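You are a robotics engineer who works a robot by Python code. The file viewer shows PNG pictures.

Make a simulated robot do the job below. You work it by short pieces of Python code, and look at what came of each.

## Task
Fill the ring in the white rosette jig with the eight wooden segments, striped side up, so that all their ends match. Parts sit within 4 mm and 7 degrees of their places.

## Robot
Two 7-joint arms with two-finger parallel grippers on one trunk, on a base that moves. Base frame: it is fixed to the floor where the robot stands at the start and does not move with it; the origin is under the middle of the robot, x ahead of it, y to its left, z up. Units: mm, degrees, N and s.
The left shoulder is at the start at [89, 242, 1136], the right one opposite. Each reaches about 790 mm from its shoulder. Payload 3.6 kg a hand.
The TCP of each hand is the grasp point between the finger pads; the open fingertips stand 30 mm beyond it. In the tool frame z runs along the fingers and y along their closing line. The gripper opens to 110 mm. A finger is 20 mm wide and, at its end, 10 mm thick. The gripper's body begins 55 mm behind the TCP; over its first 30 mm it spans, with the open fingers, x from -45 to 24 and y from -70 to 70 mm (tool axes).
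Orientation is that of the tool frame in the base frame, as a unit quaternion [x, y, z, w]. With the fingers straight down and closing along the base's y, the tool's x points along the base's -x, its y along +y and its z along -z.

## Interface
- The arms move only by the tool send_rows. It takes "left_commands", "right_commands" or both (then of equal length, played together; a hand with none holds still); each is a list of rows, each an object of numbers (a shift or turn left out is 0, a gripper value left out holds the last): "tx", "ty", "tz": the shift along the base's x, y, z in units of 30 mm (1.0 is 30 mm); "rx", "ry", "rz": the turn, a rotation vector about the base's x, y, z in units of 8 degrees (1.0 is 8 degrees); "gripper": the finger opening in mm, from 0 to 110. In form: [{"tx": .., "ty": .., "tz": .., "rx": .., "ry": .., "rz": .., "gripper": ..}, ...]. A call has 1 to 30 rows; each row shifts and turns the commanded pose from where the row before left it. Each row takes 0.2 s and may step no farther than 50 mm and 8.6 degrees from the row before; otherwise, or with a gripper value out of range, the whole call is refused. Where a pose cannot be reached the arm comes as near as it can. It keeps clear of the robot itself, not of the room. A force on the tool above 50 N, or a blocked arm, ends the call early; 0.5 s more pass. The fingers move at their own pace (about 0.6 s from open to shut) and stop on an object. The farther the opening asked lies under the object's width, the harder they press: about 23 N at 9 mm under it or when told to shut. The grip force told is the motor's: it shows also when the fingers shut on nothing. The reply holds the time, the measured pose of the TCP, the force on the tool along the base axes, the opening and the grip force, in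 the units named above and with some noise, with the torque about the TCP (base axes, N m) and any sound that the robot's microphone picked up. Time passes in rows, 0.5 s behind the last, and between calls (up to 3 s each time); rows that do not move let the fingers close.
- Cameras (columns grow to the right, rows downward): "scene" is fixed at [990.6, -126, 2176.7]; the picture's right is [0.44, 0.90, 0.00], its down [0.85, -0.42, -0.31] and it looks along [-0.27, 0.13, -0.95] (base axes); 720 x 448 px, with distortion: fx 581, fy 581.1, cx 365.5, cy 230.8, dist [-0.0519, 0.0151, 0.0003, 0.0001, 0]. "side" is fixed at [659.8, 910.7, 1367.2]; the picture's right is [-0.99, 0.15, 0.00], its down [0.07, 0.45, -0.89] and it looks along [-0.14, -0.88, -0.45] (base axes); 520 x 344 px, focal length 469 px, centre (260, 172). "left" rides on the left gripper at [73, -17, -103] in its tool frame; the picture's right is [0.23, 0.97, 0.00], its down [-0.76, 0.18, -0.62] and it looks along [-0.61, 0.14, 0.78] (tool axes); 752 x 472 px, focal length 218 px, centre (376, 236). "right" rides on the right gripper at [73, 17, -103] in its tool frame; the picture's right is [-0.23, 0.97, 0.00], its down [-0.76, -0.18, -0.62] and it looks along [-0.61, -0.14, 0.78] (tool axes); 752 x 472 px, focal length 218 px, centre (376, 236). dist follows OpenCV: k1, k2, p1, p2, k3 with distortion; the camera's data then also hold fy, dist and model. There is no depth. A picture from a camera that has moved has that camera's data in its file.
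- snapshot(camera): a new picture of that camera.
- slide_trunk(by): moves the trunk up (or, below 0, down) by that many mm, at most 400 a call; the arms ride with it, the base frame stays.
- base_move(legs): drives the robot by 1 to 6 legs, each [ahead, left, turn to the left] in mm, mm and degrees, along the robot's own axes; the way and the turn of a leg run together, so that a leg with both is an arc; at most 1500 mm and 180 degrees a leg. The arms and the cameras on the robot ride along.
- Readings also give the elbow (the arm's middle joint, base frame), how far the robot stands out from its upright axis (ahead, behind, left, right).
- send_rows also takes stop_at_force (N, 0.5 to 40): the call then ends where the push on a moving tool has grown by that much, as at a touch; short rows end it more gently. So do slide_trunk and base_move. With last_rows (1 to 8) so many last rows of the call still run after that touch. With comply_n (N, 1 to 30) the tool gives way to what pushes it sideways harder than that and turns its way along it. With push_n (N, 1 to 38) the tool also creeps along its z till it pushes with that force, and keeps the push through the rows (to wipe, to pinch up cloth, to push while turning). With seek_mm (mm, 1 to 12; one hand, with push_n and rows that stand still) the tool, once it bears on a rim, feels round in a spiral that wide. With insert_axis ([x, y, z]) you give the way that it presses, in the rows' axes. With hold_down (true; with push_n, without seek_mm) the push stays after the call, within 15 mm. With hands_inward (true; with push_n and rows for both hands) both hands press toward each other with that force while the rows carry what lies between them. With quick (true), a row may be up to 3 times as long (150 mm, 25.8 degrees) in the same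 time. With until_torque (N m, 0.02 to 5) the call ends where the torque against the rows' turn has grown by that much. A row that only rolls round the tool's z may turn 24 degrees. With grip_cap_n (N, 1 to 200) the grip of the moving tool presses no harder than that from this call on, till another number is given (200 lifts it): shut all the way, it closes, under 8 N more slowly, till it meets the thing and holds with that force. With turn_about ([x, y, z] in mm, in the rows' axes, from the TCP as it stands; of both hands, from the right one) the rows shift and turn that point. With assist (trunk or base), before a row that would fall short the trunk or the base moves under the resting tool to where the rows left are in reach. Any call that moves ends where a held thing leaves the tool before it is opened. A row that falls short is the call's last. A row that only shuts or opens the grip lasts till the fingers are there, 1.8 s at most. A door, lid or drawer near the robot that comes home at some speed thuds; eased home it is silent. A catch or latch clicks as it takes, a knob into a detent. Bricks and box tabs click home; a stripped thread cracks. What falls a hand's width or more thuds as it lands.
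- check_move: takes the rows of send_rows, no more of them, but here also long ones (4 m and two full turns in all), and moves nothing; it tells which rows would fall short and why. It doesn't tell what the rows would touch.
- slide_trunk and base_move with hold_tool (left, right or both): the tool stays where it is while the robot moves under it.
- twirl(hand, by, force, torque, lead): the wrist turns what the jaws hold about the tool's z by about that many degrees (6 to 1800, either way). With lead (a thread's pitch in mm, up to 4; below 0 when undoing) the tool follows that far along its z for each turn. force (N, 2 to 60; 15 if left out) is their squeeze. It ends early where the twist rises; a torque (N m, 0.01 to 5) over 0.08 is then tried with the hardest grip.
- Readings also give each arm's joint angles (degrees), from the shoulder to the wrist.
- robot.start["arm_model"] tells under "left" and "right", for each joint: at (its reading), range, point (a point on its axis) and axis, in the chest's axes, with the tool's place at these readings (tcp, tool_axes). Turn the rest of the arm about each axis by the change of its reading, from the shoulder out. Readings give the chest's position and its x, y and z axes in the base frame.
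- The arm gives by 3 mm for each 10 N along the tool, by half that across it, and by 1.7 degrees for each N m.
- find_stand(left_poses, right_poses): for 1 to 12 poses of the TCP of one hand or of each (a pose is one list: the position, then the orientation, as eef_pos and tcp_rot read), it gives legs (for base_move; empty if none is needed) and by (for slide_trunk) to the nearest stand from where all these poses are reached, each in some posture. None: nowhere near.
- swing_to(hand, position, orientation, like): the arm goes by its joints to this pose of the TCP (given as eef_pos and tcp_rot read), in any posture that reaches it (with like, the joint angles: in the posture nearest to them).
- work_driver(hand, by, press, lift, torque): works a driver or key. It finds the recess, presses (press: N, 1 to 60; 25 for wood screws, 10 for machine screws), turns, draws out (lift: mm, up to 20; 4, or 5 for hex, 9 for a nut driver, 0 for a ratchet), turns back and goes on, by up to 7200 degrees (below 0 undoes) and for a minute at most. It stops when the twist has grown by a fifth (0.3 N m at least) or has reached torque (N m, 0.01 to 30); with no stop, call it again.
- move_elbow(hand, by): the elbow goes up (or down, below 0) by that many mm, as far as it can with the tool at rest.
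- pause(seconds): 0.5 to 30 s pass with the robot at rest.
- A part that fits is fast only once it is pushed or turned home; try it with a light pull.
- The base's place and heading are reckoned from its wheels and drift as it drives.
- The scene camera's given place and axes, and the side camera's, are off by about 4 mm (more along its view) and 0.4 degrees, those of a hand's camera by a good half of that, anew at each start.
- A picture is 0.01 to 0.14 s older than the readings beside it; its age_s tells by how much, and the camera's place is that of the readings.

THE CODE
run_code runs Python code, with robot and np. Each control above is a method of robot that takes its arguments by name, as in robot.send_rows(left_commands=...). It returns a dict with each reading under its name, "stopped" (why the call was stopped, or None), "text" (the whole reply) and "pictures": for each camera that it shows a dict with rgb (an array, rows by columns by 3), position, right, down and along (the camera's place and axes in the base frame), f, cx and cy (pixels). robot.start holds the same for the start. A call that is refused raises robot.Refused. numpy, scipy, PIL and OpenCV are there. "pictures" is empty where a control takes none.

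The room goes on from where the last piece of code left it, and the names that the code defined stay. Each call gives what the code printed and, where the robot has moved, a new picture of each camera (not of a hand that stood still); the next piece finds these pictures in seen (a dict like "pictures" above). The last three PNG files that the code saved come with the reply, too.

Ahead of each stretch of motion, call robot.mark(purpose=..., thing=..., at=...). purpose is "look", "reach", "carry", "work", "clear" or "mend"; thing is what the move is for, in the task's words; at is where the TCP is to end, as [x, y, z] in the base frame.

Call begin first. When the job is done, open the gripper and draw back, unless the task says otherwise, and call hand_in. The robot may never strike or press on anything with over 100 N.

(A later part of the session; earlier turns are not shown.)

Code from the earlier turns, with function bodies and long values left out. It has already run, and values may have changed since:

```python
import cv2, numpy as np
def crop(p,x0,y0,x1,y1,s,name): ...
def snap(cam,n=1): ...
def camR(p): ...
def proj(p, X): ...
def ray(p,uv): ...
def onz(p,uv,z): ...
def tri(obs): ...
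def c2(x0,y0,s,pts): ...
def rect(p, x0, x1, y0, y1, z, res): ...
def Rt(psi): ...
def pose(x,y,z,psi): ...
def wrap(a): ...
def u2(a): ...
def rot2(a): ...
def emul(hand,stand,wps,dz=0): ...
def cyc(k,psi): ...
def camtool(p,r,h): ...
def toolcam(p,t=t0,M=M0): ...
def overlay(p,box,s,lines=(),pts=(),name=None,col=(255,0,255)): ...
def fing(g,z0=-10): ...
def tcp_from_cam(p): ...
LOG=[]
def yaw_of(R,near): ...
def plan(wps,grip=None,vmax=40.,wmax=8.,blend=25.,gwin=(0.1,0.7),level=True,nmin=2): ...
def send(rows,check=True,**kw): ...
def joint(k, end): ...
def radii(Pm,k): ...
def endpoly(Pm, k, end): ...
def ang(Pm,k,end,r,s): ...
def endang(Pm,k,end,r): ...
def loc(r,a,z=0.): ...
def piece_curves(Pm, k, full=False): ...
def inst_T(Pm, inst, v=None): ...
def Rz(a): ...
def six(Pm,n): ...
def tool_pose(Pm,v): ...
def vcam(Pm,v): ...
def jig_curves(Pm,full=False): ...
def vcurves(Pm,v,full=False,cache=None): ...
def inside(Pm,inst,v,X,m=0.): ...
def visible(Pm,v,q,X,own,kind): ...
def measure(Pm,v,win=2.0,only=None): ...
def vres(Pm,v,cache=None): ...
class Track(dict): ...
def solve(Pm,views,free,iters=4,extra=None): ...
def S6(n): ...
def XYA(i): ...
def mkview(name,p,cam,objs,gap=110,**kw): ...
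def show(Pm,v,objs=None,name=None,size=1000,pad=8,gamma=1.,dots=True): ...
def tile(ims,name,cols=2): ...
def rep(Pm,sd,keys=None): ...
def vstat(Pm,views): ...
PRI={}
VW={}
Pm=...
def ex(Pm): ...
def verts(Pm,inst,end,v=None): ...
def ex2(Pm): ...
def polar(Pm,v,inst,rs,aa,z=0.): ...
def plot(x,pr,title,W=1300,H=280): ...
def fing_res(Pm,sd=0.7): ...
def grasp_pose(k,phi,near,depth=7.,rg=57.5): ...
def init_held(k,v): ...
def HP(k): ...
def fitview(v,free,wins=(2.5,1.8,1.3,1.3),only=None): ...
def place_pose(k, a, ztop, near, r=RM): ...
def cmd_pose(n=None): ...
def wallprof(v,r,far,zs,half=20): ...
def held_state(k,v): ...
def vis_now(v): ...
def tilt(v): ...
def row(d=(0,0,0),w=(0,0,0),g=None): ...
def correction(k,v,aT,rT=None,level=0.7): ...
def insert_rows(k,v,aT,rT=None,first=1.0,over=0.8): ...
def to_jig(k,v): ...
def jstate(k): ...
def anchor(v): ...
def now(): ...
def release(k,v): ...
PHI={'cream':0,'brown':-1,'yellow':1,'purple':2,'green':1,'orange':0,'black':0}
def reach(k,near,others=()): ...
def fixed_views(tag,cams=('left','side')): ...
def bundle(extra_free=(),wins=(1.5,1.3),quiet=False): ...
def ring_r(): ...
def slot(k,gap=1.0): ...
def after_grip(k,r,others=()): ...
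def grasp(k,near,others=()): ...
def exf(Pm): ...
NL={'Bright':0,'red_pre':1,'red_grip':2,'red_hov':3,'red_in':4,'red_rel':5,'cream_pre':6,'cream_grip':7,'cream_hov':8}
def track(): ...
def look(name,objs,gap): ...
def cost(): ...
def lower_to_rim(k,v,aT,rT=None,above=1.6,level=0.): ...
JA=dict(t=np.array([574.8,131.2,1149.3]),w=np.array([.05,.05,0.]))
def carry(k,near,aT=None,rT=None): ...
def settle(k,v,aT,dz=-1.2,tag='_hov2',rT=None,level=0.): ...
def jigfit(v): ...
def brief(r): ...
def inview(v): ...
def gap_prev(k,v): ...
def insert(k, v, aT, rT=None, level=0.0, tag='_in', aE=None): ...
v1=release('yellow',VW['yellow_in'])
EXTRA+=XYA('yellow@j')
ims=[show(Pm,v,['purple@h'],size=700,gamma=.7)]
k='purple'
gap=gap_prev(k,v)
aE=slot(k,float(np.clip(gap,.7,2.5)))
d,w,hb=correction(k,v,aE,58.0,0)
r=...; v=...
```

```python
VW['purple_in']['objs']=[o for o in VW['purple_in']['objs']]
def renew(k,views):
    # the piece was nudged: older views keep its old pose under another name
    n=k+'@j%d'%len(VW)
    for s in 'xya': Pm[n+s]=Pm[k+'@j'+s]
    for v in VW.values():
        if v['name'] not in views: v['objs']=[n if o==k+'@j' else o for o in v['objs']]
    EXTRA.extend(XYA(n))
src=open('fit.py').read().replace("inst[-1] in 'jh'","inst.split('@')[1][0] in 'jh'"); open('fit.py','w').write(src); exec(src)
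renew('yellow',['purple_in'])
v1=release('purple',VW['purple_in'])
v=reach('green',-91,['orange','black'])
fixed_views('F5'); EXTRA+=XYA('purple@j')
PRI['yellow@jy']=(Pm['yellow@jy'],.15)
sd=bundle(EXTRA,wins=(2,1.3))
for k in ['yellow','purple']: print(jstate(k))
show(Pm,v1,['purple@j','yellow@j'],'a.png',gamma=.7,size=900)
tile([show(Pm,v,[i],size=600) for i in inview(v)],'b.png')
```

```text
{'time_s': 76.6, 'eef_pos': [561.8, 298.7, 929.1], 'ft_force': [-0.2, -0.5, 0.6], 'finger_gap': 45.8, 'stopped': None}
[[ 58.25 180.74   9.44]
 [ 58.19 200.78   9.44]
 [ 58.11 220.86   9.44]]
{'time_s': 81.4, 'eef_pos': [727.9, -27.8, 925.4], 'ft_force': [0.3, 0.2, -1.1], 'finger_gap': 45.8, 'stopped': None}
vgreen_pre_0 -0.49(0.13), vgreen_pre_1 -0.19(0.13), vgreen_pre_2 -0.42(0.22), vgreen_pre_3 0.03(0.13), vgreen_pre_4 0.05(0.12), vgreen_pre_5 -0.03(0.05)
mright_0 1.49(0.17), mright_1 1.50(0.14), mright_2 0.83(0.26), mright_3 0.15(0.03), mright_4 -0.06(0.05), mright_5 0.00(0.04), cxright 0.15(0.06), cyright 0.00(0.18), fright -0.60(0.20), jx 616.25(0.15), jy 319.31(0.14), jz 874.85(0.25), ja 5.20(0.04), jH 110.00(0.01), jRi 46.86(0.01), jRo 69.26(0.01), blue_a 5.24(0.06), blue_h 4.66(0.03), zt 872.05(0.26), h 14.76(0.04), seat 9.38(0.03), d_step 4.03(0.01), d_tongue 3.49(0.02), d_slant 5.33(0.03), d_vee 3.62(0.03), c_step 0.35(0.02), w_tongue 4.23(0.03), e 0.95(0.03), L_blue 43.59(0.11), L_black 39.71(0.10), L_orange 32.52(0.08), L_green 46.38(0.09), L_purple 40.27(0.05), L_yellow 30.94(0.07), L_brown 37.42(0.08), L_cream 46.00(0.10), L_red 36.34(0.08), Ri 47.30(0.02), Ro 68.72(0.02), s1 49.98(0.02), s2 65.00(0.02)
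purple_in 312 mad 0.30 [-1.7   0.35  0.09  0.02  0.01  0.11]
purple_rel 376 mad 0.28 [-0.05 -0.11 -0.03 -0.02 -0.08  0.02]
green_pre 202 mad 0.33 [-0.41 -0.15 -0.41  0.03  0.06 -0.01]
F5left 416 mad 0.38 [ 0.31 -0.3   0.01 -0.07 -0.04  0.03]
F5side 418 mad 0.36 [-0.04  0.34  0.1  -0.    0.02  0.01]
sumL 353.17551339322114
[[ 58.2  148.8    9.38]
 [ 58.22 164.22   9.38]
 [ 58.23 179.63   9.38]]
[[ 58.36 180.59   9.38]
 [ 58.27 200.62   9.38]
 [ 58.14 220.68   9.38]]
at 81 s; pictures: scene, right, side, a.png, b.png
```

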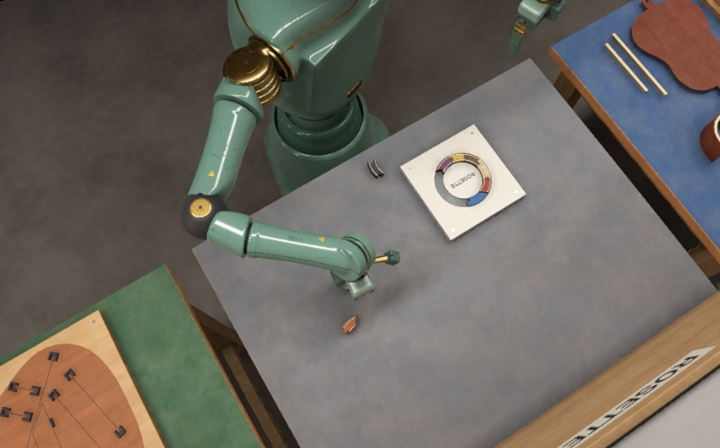

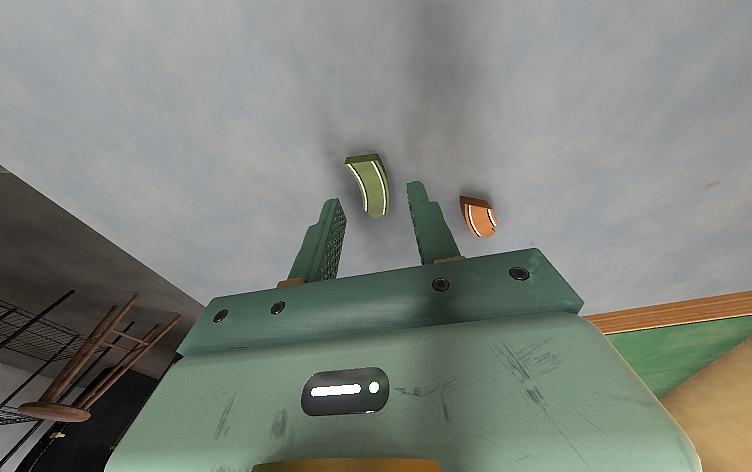

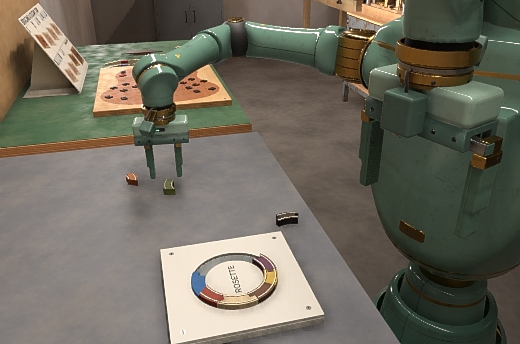

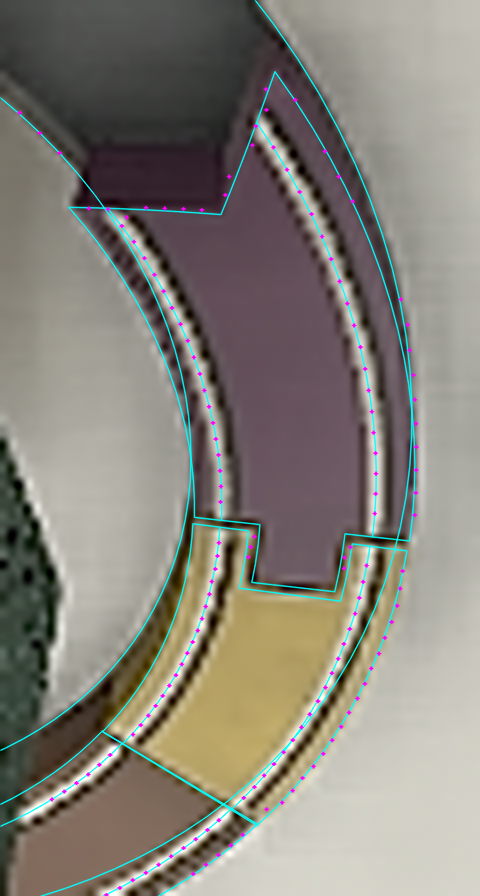

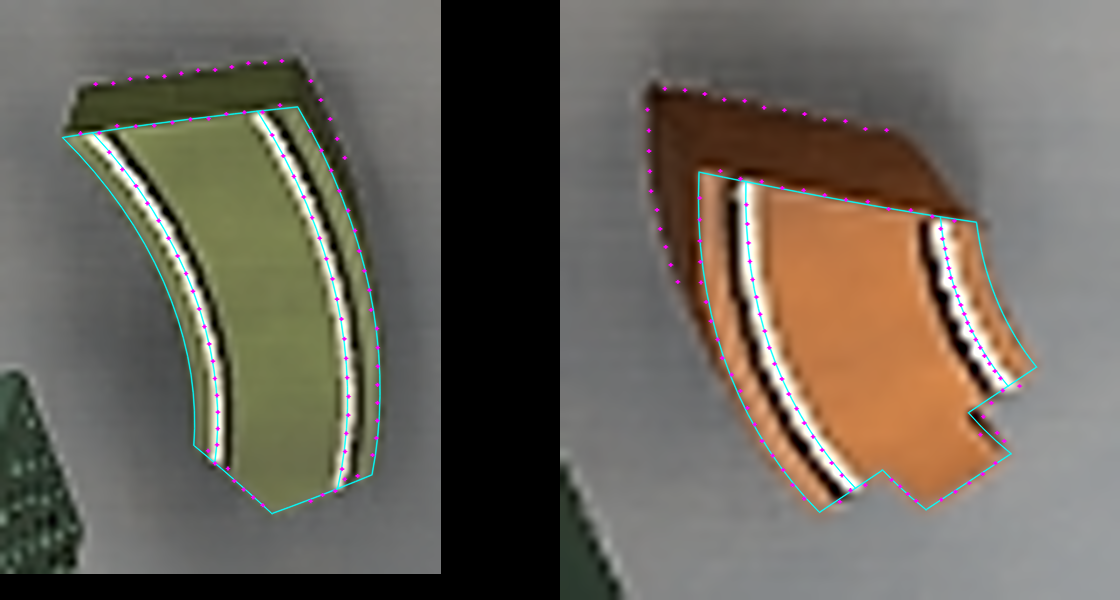

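```python
r,v=grasp('green',-91,['orange'])
ims=[show(Pm,v,['green@h'],size=700,gamma=.7)]
if 19<r['right_finger_gap']<24:
    JA['t']=np.array([575.5,132.5,1149.8])
    r,v=carry('green',-205,slot('green',1.8))
    sd=bundle(EXTRA,wins=(2,1.3)); rep(Pm,sd,HP('green'))
    ims.append(show(Pm,v,['green@h','purple@j'],size=900,gamma=.7)); print(jstate('purple'),held_state('green',v),ring_r(),tilt(v))
    print(tool_pose(Pm,v)[0]-cmd_pose()[0])
tile(ims,'a.png')
```

```text
to grasp [ -1.49   0.64 -29.02   0.23]
{'time_s': 83.2, 'eef_pos': [724.9, -27.3, 896.4], 'ft_force': [-1.2, -0.1, -0.4], 'mean force': [-0.15, -0.44, 0.07], 'finger_gap': 21.4, 'stopped': None}
green@hx -1.13(0.13), green@hy 0.14(0.05), green@hz 23.35(0.24), green@ha 90.16(0.20), green@hrx 0.29(0.27), green@hry 0.05(0.27)
green_grip 141 mad 0.31 [-0.83  0.18  0.11  0.01  0.01  0.03]
{'time_s': 87.1, 'eef_pos': [594.8, 266.4, 926.7], 'ft_force': [-0.8, -0.5, -0.7], 'finger_gap': 21.4, 'stopped': None}
mright_0 1.55(0.17), mright_1 1.46(0.14), mright_2 0.82(0.25), mright_3 0.15(0.03), mright_4 -0.07(0.05), mright_5 -0.00(0.04), cxright 0.13(0.06), cyright 0.00(0.18), fright -0.56(0.20), jx 616.23(0.15), jy 319.32(0.14), jz 874.84(0.24), ja 5.20(0.04), jH 110.00(0.01), jRi 46.85(0.01), jRo 69.26(0.01), blue_a 5.26(0.06), blue_h 4.70(0.03), zt 872.05(0.24), h 14.76(0.04), seat 9.37(0.03), d_step 4.04(0.01), d_tongue 3.49(0.02), d_slant 5.33(0.03), d_vee 3.61(0.03), c_step 0.33(0.02), w_tongue 4.23(0.03), e 0.95(0.03), L_blue 43.55(0.11), L_black 39.70(0.09), L_orange 32.54(0.08), L_green 46.37(0.09), L_purple 40.27(0.05), L_yellow 30.95(0.07), L_brown 37.43(0.08), L_cream 46.01(0.10), L_red 36.34(0.08), Ri 47.29(0.02), Ro 68.72(0.02), s1 49.97(0.02), s2 65.00(0.02)
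green_pre 202 mad 0.32 [-0.36 -0.17 -0.42  0.03  0.07 -0.01]
F5left 417 mad 0.38 [ 0.31 -0.27  0.01 -0.07 -0.04  0.03]
F5side 417 mad 0.34 [-0.04  0.35  0.08 -0.    0.01  0.01]
green_grip 140 mad 0.29 [-0.74  0.11 -0.02  0.   -0.    0.03]
green_hov 490 mad 0.38 [ 1.03 -0.15 -0.02 -0.01 -0.06  0.03]
sumL 353.1560287925543
green@hx -1.08(0.18), green@hy 0.16(0.12), green@hz 23.19(0.29), green@ha 90.03(0.15), green@hrx 0.51(0.23), green@hry 0.02(0.26)
[[ 58.32 180.56   9.37]
 [ 58.24 200.6    9.37]
 [ 58.13 220.67   9.37]] [[ 57.18 222.93  11.67]
 [ 57.42 246.4   11.84]
 [ 57.76 269.75  12.02]] 58.058296725838 [1.02596443e-01 4.10307266e-02 5.32302947e-05]
[ 576.29400882  132.81292962 1149.47081741]
at 87 s; pictures: scene, right, side, a.png
```

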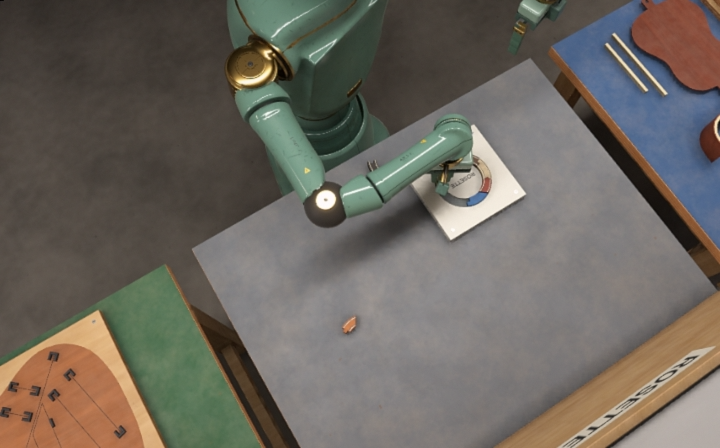

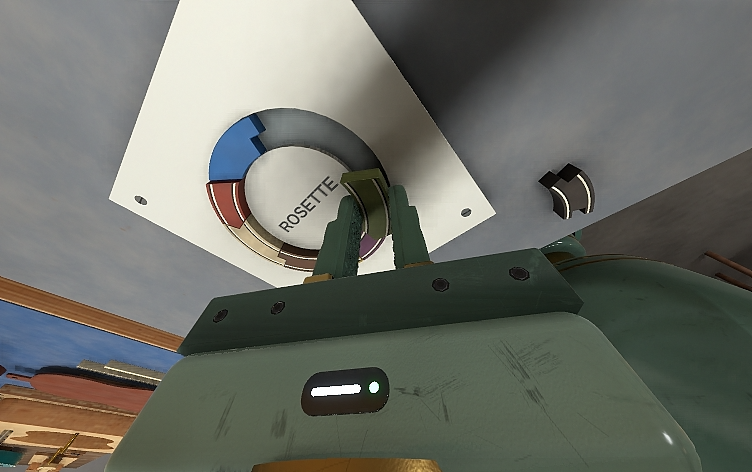

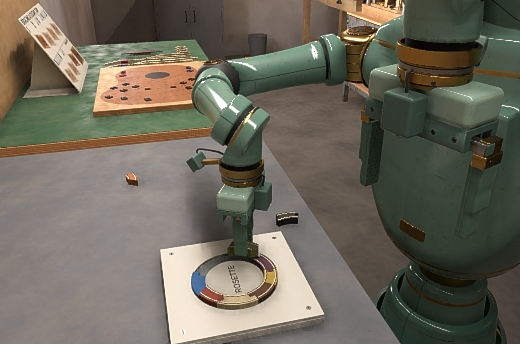

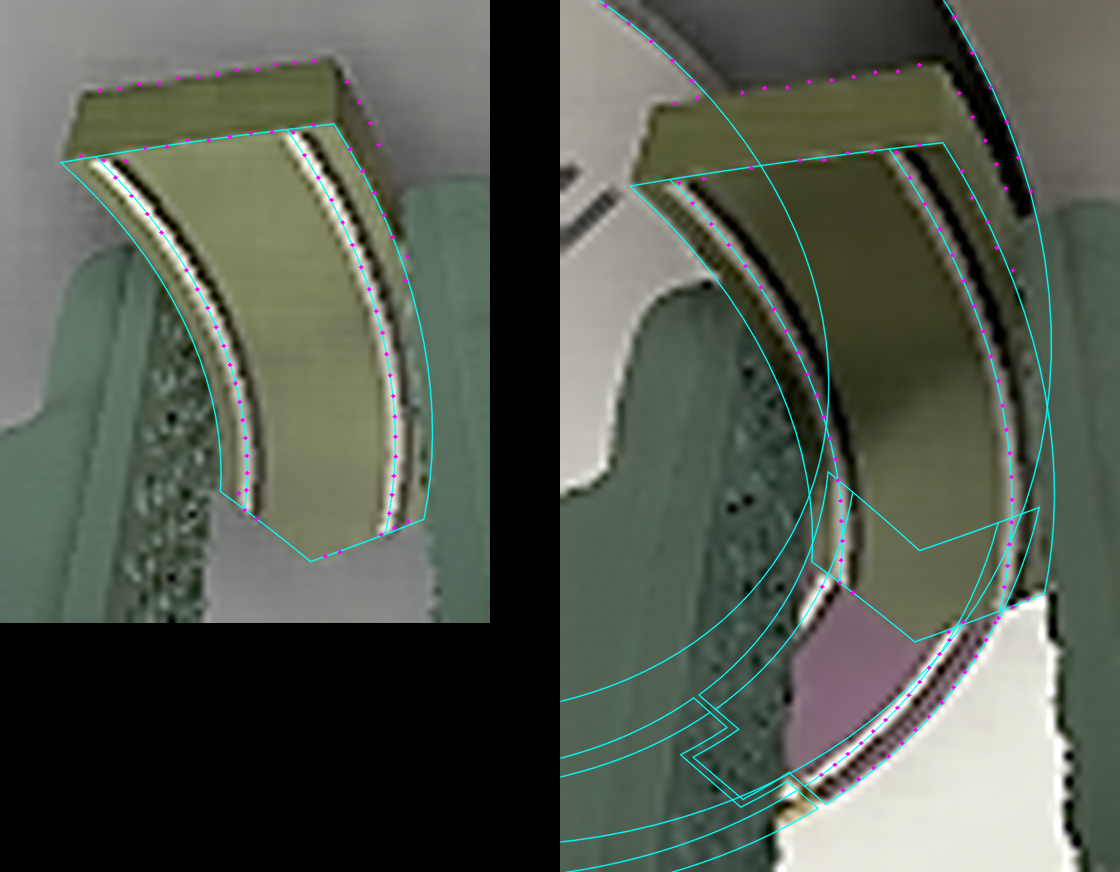

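```python
k='green'
r,v=lower_to_rim(k,VW[k+'_hov'],slot(k,1.9),above=2.0)
gap=gap_prev(k,v); aE=slot(k,float(np.clip(gap,.9,2.5))); d,w,hb=correction(k,v,aE,None,0); print(gap,d,w)
if not r['stopped'] and np.linalg.norm(d)<1.1 and hb<3.5:
    r,v=insert(k,v,slot(k,.5),None,aE=aE); print(gap_prev(k,v))
show(Pm,v,[k+'@h','purple@j'],'a.png',gamma=.7,size=900);
```

```text
corr [-0.87 -0.31] [-0.   -0.    0.07]
{'time_s': 88.8, 'eef_pos': [592.1, 266.6, 916.4], 'ft_force': [-0.4, 0.3, 0.2], 'finger_gap': 21.4, 'stopped': None}
[[ 58.42 221.99   1.73]
 [ 58.18 245.06   1.88]
 [ 57.92 268.22   2.04]] [1.14458099e-01 6.88541770e-02 7.27982539e-05]
1.3200000000000216 [0.13715073 0.06278167] [-0.         -0.         -0.53324456]
corr [0.14 0.06] [-0.   -0.   -0.53] slide [-0.76  0.34] [ 0.    0.   -0.82]
{'time_s': 90.4, 'eef_pos': [594.2, 266.2, 908.7], 'ft_force': [-0.2, -1.4, 1.6], 'mean force': [-0.11, -1.27, 1.58], 'finger_gap': 21.4, 'stopped': None}
[[ 57.45 221.9   -6.15]
 [ 57.77 245.24  -6.04]
 [ 58.12 268.44  -5.96]]
green_in 434 mad 0.52 [-0.29 -0.32  0.97  0.02 -0.06  0.  ]
1.2300000000000182
at 90 s; pictures: scene, right, side, a.png
```

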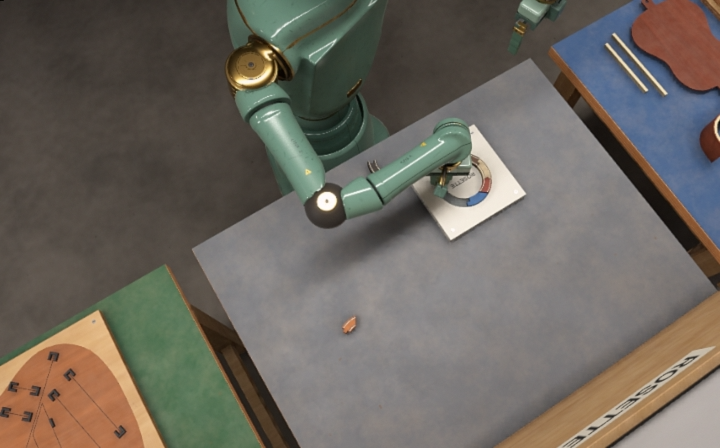

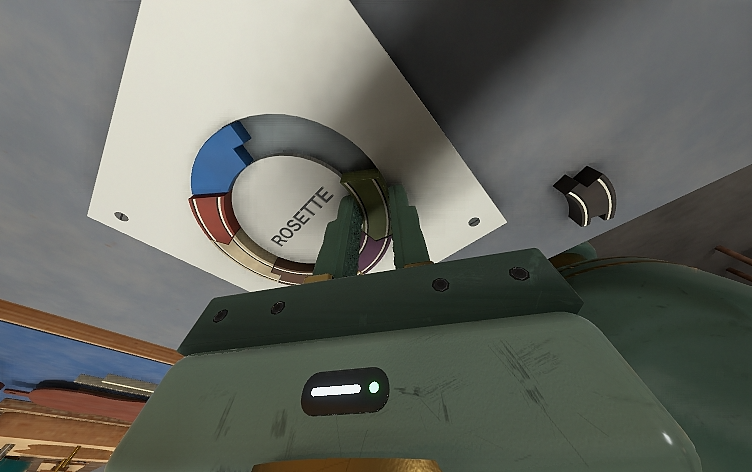

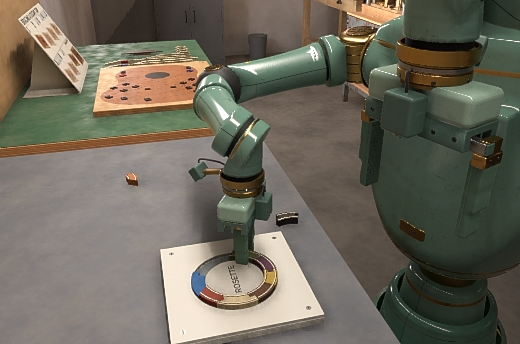

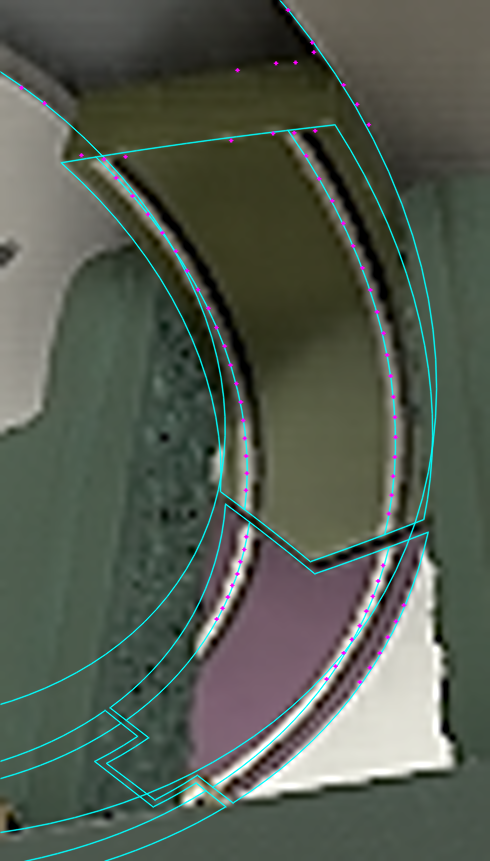

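```python
def slide(k,v,aT,rT=None,dz=.3,tag='_in2'):
    d,w,hb=correction(k,v,aT,rT,0); print('slide',np.round(d,2),np.round(w,2))
    r=send([row([d[0]/2,d[1]/2,dz/2],w/2)]*2,stop_at_force=5)
    v2=look(k+tag,v['objs'],v['gap']); jigfit(v2); measure(Pm,v2,2.); print(held_state(k,v2),gap_prev(k,v2)); return r,v2
r,v=slide('green',VW['green_in'],slot('green',0.0))
v1=release('green',v)
for psi in (-71,-251):
    t,R,p0=now(); g=grasp_pose('orange',1.5,psi); a=285; q=np.array([Pm['jx'],Pm['jy']])+58*u2(a); p2=g[3]+wrap(a-Pm['orange@ta'])
    W=np.array([[*t,p0],[*g[:2],945,g[3]],g,[*g[:2],945,g[3]],[*q,945,p2],[*q,905,p2]])
    print(psi,p2,robot.check_move(right_commands=[row(d[:3]/2,[0,0,d[3]/2]) for d in np.diff(W,axis=0) for _ in range(2)])['text'])
print([endang(Pm,'orange',e,rr) for rr in (47.3,68.7) for e in(-1,1)])
```

```text
slide [-1.41  0.34] [ 0.   -0.   -0.57]
{'time_s': 91.1, 'eef_pos': [592.5, 268.1, 908.0], 'ft_force': [0.0, -1.3, 1.5], 'finger_gap': 21.4, 'stopped': None}
[[ 57.59 220.59  -6.15]
 [ 57.59 243.94  -6.04]
 [ 57.64 267.28  -5.97]] -0.07999999999998408
{'time_s': 92.9, 'eef_pos': [591.6, 267.3, 930.2], 'ft_force': [-1.1, 0.3, -0.6], 'finger_gap': 45.2, 'stopped': None}
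[[ 57.71 220.63   9.37]
 [ 57.77 243.93   9.37]
 [ 57.86 267.19   9.37]]
-71 16.49999999999997 every row is in reach
-251 -163.50000000000003 every row is in reach
[np.float64(-9.423243946567672), np.float64(12.087975554109086), np.float64(-21.061131224205123), np.float64(13.338129035473143)]
at 93 s; pictures: scene, right, side
```

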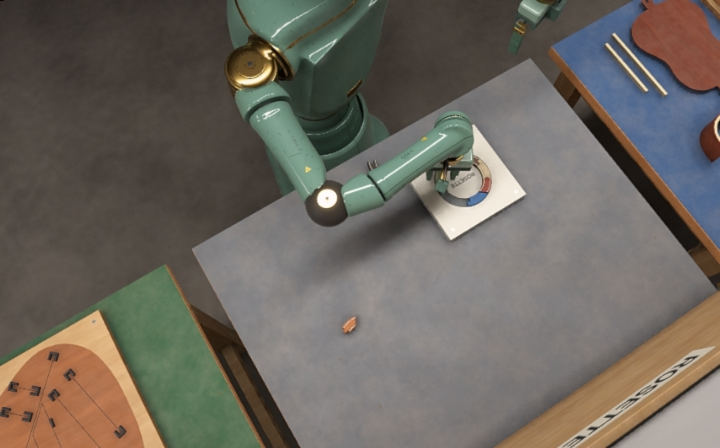

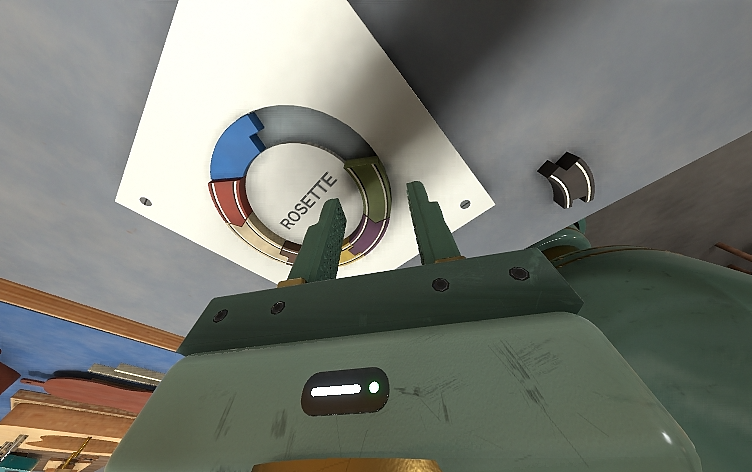

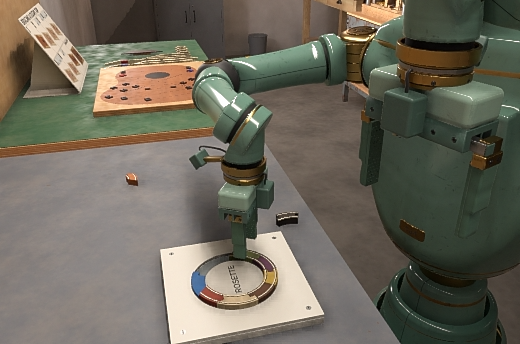

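```python
PHI['orange']=2.2
v=reach('orange',-251,['black'])
v['objs']+=['jig']
fixed_views('F6'); EXTRA+=XYA('green@j')
sd=bundle(EXTRA,wins=(2,1.3))
for k in ['purple','green']: print(jstate(k))
show(Pm,v1,['purple@j','green@j'],'a.png',gamma=.7,size=900)
tile([show(Pm,v,[i],size=600) for i in ['orange@t']],'b.png')
```

```text
{'time_s': 96.0, 'eef_pos': [811.2, -81.8, 924.6], 'ft_force': [-0.5, 0.2, -0.4], 'finger_gap': 45.2, 'stopped': None}
vorange_pre_0 0.92(0.14), vorange_pre_1 0.04(0.22), vorange_pre_2 0.39(0.41), vorange_pre_3 0.00(0.14), vorange_pre_4 -0.04(0.14), vorange_pre_5 -0.03(0.12)
mright_0 1.62(0.16), mright_1 1.43(0.13), mright_2 0.81(0.25), mright_3 0.15(0.03), mright_4 -0.07(0.05), mright_5 0.01(0.04), cxright 0.09(0.06), cyright -0.02(0.17), fright -0.49(0.19), jx 616.20(0.14), jy 319.35(0.13), jz 874.78(0.23), ja 5.19(0.04), jH 110.01(0.01), jRi 46.84(0.01), jRo 69.27(0.01), blue_a 5.29(0.06), blue_h 4.76(0.03), zt 872.01(0.24), h 14.75(0.04), seat 9.35(0.02), d_step 4.04(0.01), d_tongue 3.49(0.02), d_slant 5.33(0.03), d_vee 3.62(0.03), c_step 0.32(0.02), w_tongue 4.23(0.03), e 0.95(0.03), L_blue 43.45(0.11), L_black 39.73(0.07), L_orange 32.53(0.08), L_green 46.38(0.08), L_purple 40.27(0.05), L_yellow 30.95(0.07), L_brown 37.43(0.08), L_cream 46.02(0.10), L_red 36.35(0.08), Ri 47.31(0.02), Ro 68.71(0.02), s1 49.97(0.02), s2 64.99(0.02)
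green_in2 446 mad 0.41 [ 0.45  0.25  0.52  0.02  0.01 -0.12]
green_rel 389 mad 0.35 [-0.38  0.32  0.19  0.03 -0.1  -0.07]
orange_pre 99 mad 0.27 [ 0.78  0.12  0.32  0.01 -0.03 -0.05]
F6left 438 mad 0.36 [ 0.31 -0.32  0.14 -0.06 -0.06 -0.  ]
F6side 416 mad 0.36 [ 0.    0.38  0.05 -0.01  0.02  0.01]
sumL 353.13284211498103
[[ 58.31 180.56   9.35]
 [ 58.14 200.62   9.35]
 [ 57.96 220.74   9.35]]
[[ 57.61 220.64   9.35]
 [ 57.67 243.98   9.35]
 [ 57.78 267.28   9.35]]
at 96 s; pictures: scene, right, side, a.png, b.png
```

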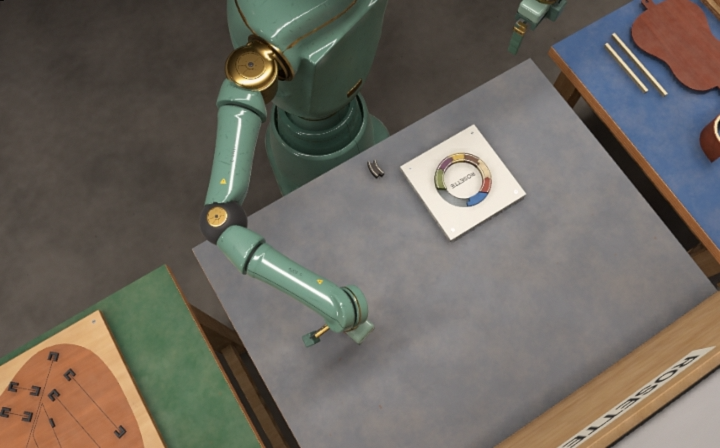

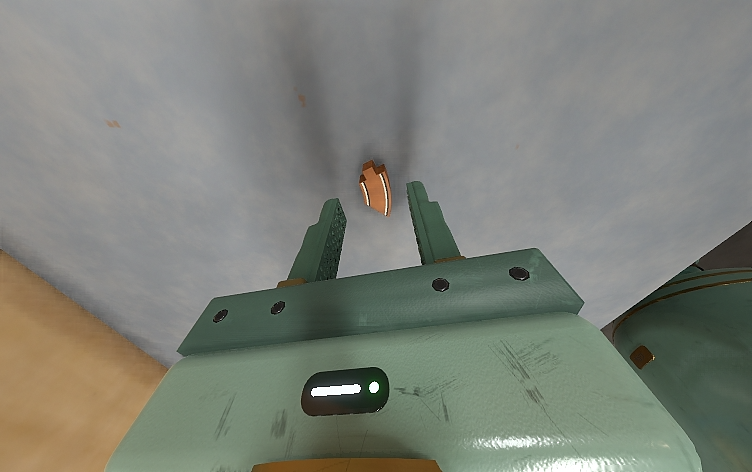

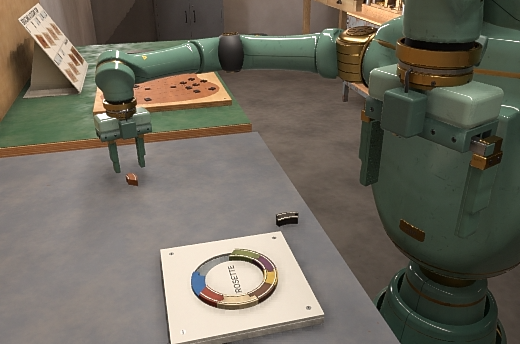

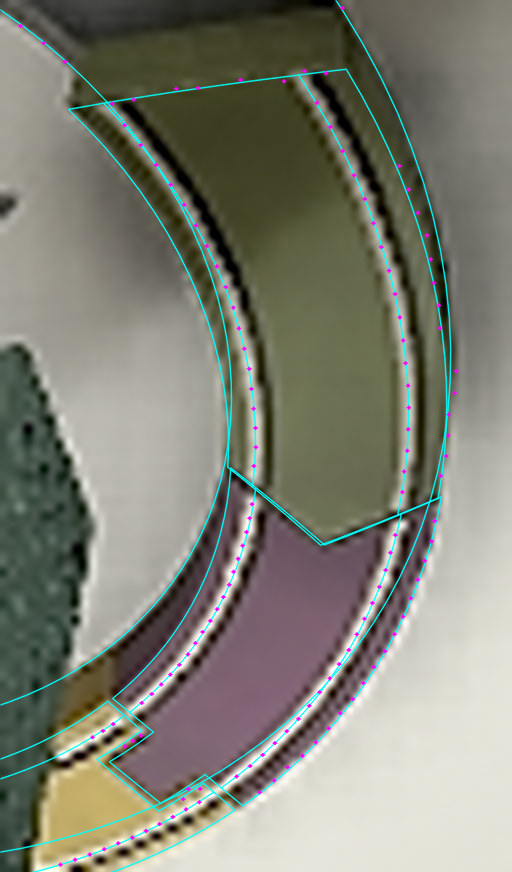

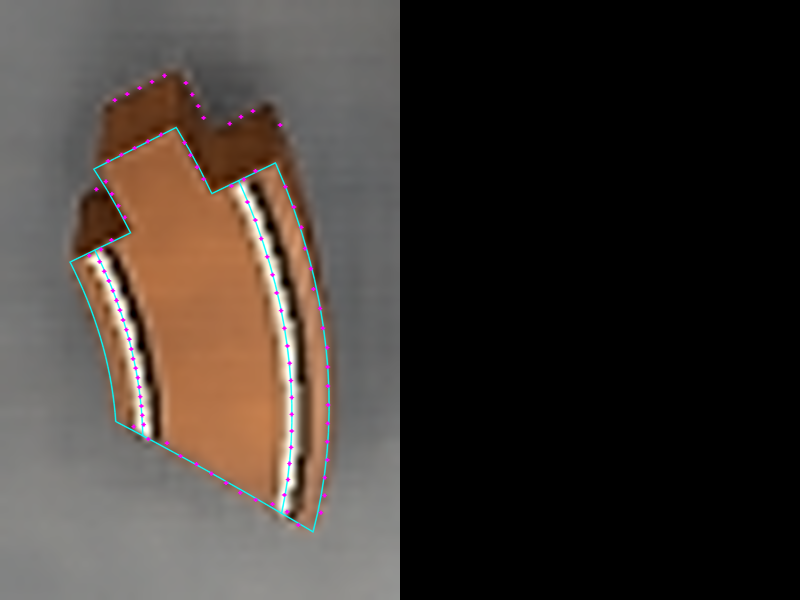

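```python
r,v=grasp('orange',-251,[])
ims=[show(Pm,v,['orange@h'],size=700,gamma=.7)]
if 19<r['right_finger_gap']<24:
    JA['t']=np.array([576.,132.7,1149.6])
    r,v=carry('orange',-164,slot('orange',1.9))
    sd=bundle(EXTRA,wins=(2,1.3)); rep(Pm,sd,HP('orange'))
    ims.append(show(Pm,v,['orange@h','green@j'],size=900,gamma=.7)); print(jstate('green'),held_state('orange',v),ring_r(),tilt(v))
    print(tool_pose(Pm,v)[0]-cmd_pose()[0])
tile(ims,'a.png')
```

```text
to grasp [ -0.37   0.89 -27.65  -0.03]
{'time_s': 97.7, 'eef_pos': [809.9, -81.3, 897.0], 'ft_force': [-0.5, -0.5, 0.1], 'mean force': [0.1, 0.13, -0.1], 'finger_gap': 21.2, 'stopped': None}
orange@hx -1.86(0.14), orange@hy 0.12(0.05), orange@hz 23.03(0.24), orange@ha 88.06(0.19), orange@hrx -0.17(0.30), orange@hry 0.00(0.28)
orange_grip 84 mad 0.28 [ 0.69 -0.08 -0.26 -0.08  0.16  0.04]
{'time_s': 101.1, 'eef_pos': [635.7, 265.6, 926.1], 'ft_force': [0.4, 0.0, -0.4], 'finger_gap': 21.2, 'stopped': None}
mright_0 1.65(0.16), mright_1 1.42(0.13), mright_2 0.79(0.24), mright_3 0.15(0.03), mright_4 -0.07(0.05), mright_5 0.02(0.04), cxright 0.08(0.06), cyright -0.05(0.17), fright -0.48(0.19), jx 616.21(0.14), jy 319.32(0.13), jz 874.76(0.22), ja 5.19(0.04), jH 110.01(0.01), jRi 46.84(0.01), jRo 69.27(0.01), blue_a 5.29(0.06), blue_h 4.77(0.03), zt 872.01(0.23), h 14.76(0.04), seat 9.35(0.02), d_step 4.04(0.01), d_tongue 3.50(0.02), d_slant 5.33(0.02), d_vee 3.62(0.03), c_step 0.32(0.02), w_tongue 4.21(0.02), e 0.95(0.03), L_blue 43.44(0.11), L_black 39.74(0.07), L_orange 32.57(0.07), L_green 46.39(0.08), L_purple 40.28(0.05), L_yellow 30.96(0.07), L_brown 37.44(0.08), L_cream 46.03(0.10), L_red 36.36(0.08), Ri 47.31(0.02), Ro 68.70(0.02), s1 49.96(0.02), s2 64.99(0.02)
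orange_pre 99 mad 0.24 [ 0.77  0.11  0.32  0.01 -0.03 -0.05]
F6left 438 mad 0.35 [ 0.32 -0.32  0.14 -0.05 -0.06 -0.  ]
F6side 416 mad 0.35 [ 0.01  0.38  0.03 -0.01  0.02  0.01]
orange_grip 81 mad 0.31 [ 0.    0.   -0.14 -0.   -0.   -0.  ]
orange_hov 416 mad 0.31 [ 0.19  0.92  1.56  0.06  0.05 -0.07]
sumL 353.2024388153058
orange@hx -1.96(0.20), orange@hy 0.10(0.12), orange@hz 23.12(0.31), orange@ha 87.98(0.15), orange@hrx -0.07(0.28), orange@hry -0.08(0.26)
[[ 57.61 220.63   9.35]
 [ 57.67 243.97   9.35]
 [ 57.79 267.27   9.35]] [[ 56.31 269.45  11.11]
 [ 56.52 286.19  11.05]
 [ 56.85 302.85  10.97]] 58.055787100020886 [-9.52653964e-02  1.64253514e-01 -6.82195705e-05]
[ 576.54129798  134.46128703 1148.71087115]
at 101 s; pictures: scene, right, side, a.png
```

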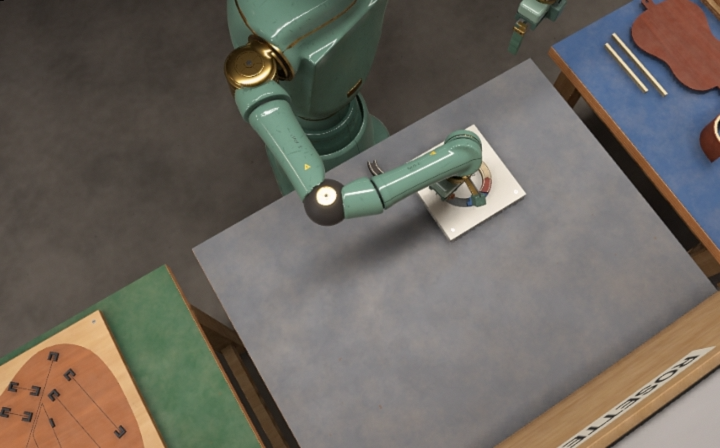

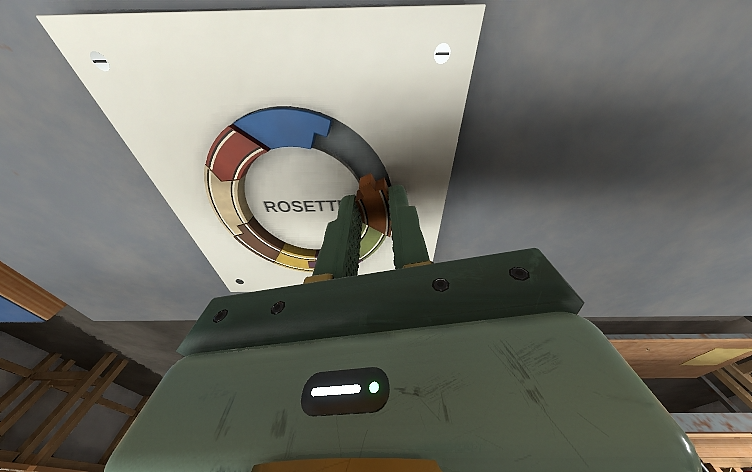

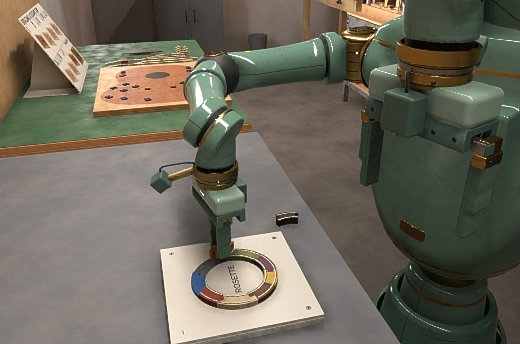

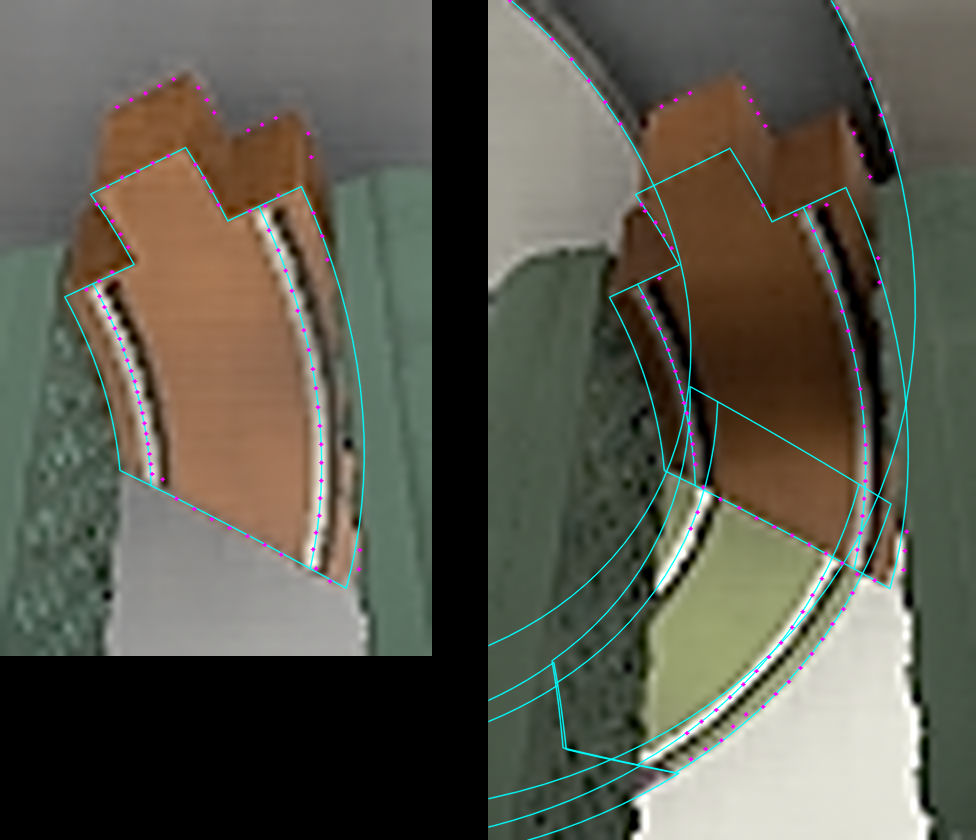

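```python
k='orange'
r,v=lower_to_rim(k,VW[k+'_hov'],slot(k,1.9),above=2.0)
gap=gap_prev(k,v); aE=slot(k,float(np.clip(gap,.9,2.5))); d,w,hb=correction(k,v,aE,None,0); print(gap,d,w)
if not r['stopped'] and np.linalg.norm(d)<1.1 and hb<3.5:
    r,v=insert(k,v,slot(k,.6),None,aE=aE); print(gap_prev(k,v))
show(Pm,v,[k+'@h','green@j'],'a.png',gamma=.7,size=900);
```

```text
corr [-0.31 -1.68] [ 0.   -0.    0.19]
{'time_s': 102.6, 'eef_pos': [634.7, 263.7, 916.6], 'ft_force': [0.2, 0.2, 1.5], 'finger_gap': 21.2, 'stopped': None}
[[ 58.68 269.69   2.7 ]
 [ 58.72 285.78   2.62]
 [ 58.7  301.86   2.54]] [-2.48812048e-02  2.16679389e-01  7.91189687e-05]
2.420000000000016 [-0.00421863  0.69619472] [ 0.         -0.          0.22109434]
corr [-0.   0.7] [ 0.   -0.    0.22] slide [-1.76 -0.54] [ 0.    0.   -1.82]
{'time_s': 104.1, 'eef_pos': [634.7, 264.9, 916.8], 'ft_force': [-0.1, 0.3, 2.2], 'finger_gap': 21.2, 'stopped': "stopped in row 4 (right hand): the force on the tool changed by as much as was asked; the commanded pose now lies on the row's line, as far along as the tool got"}
  >> stopped in row 4 (right hand): the force on the tool changed by as much as was asked; the commanded pose now lies on the row's line, as far along as the tool got
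[[ 57.4  270.29   2.47]
 [ 57.66 286.7    2.39]
 [ 57.95 303.04   2.3 ]]
orange_in 414 mad 0.38 [-0.51  0.67 -1.67 -0.04  0.04 -0.02]
3.0200000000000387
at 104 s; pictures: scene, right, side, a.png
```

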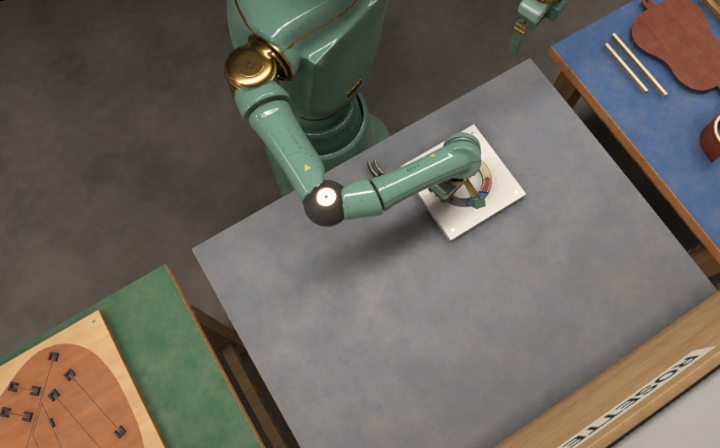

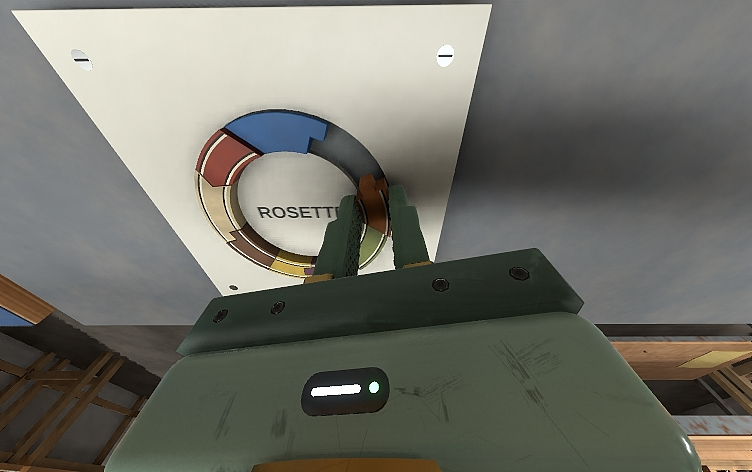

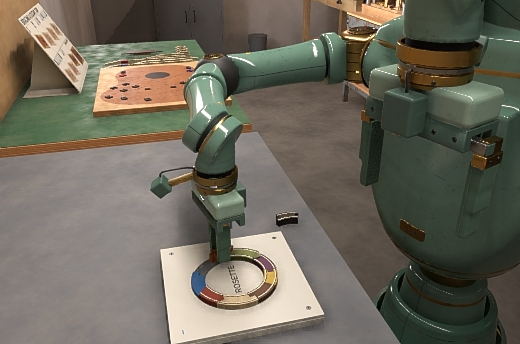

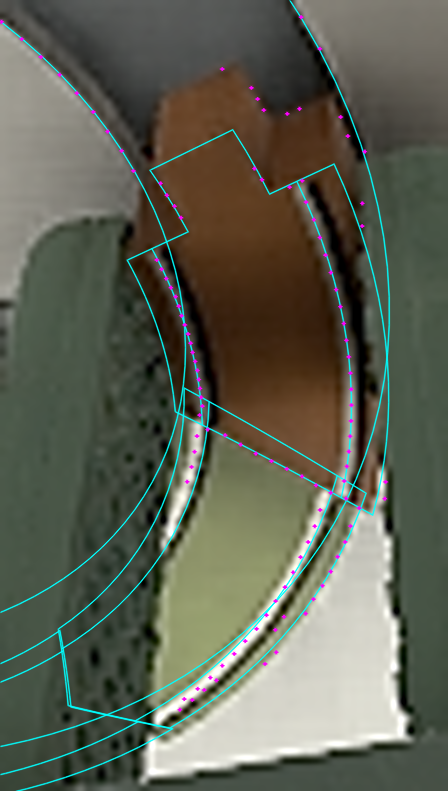

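```python
v=VW.pop('orange_in'); v['name']='orange_stop'; VW['orange_stop']=v
for a,b in zip(S6('vorange_in'),S6('vorange_stop')): Pm[b]=Pm.pop(a); PRI[b]=PRI[a]
NL.pop('orange_in')
ims=[]
for n in ['orange_hov','orange_rim','orange_stop']:
    vv=VW[n]; q=vcam(Pm,vv); q['rgb']=(255*(q['avg']/255)**.55).astype(np.uint8); t,R=tool_pose(Pm,vv)
    ims.append(overlay(q,(340,170,400,275),9,[L@R.T+t for L in fing(21.2)][:2]))
    for x in(-10,10):
        X=R@[x,-10.6,30]+t; d=X[:2]-[Pm['jx'],Pm['jy']]; print(n,x,np.hypot(*d).round(2),(np.degrees(np.arctan2(d[1],d[0]))%360).round(2),(X[2]-Pm['jz']).round(2))
X=verts(Pm,'green@j',1)[0]; d=X[:2]-[Pm['jx'],Pm['jy']]; print('green tip',np.hypot(*d),np.degrees(np.arctan2(d[1],d[0]))%360)
tile(ims,'a.png',3)
pl=snap('left',10); ps=snap('side',10)
crop(pl,130,30,265,180,7,'b.png'); crop(ps,185,225,285,315,11,'c.png')
print(LOG[-1][1]['text'])
```

```text
orange_hov -10 46.67 276.08 19.18
orange_hov 10 47.07 300.71 19.12
orange_rim -10 49.0 275.96 10.78
orange_rim 10 48.99 299.51 10.7
orange_stop -10 47.8 276.85 10.54
orange_stop 10 48.19 300.89 10.46
green tip 47.15087060384373 274.2119898390763
time_s: 104.1
left_eef_pos: [453.9, 530.2, 1151.8]
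left_tcp_rot: [-0.214, 0.977, 0.0, 0.0]
left_ft_force: [0.2, 0.1, 0.7]
left_torque: [0.0, -0.01, 0.0]
left_finger_gap: 110.0
left_gripper_force: 0.0
left_joint angles: [135.5, 43.4, -98.7, 99.0, 161.8, -126.2, 101.1]
left_elbow: [200.7, 656.1, 1271.9]
right_eef_pos: [634.7, 264.9, 916.8]
right_tcp_rot: [0.988, 0.154, -0.002, 0.0]
right_ft_force: [-0.1, 0.3, 2.2]
right_torque: [0.02, -0.02, 0.04]
right_finger_gap: 21.2
right_gripper_force: 22.5
right_joint angles: [95.5, 26.0, -88.0, 91.7, -129.8, 109.1, 37.3]
right_elbow: [608.7, -23.3, 1110.0]
right joints allow a turn about the tool's z of: [150.0, -220.0]
trunk travel left (down, up): [-255.0, 508.0]
robot x, y, heading: [118.9, 135.0, 24.2]
stands out: [624.0, 287.0, 504.0, 416.0]
chest position: [179.5, 167.5, 1142.4]
chest axes: [[0.8917, 0.4101, -0.1913], [-0.4178, 0.9085, -0.0001], [0.1738, 0.08, 0.9815]]
stopped in row 4 (right hand): the force on the tool changed by as much as was asked; the commanded pose now lies on the row's line, as far along as the tool got
at 104 s; pictures: a.png, b.png, c.png
```

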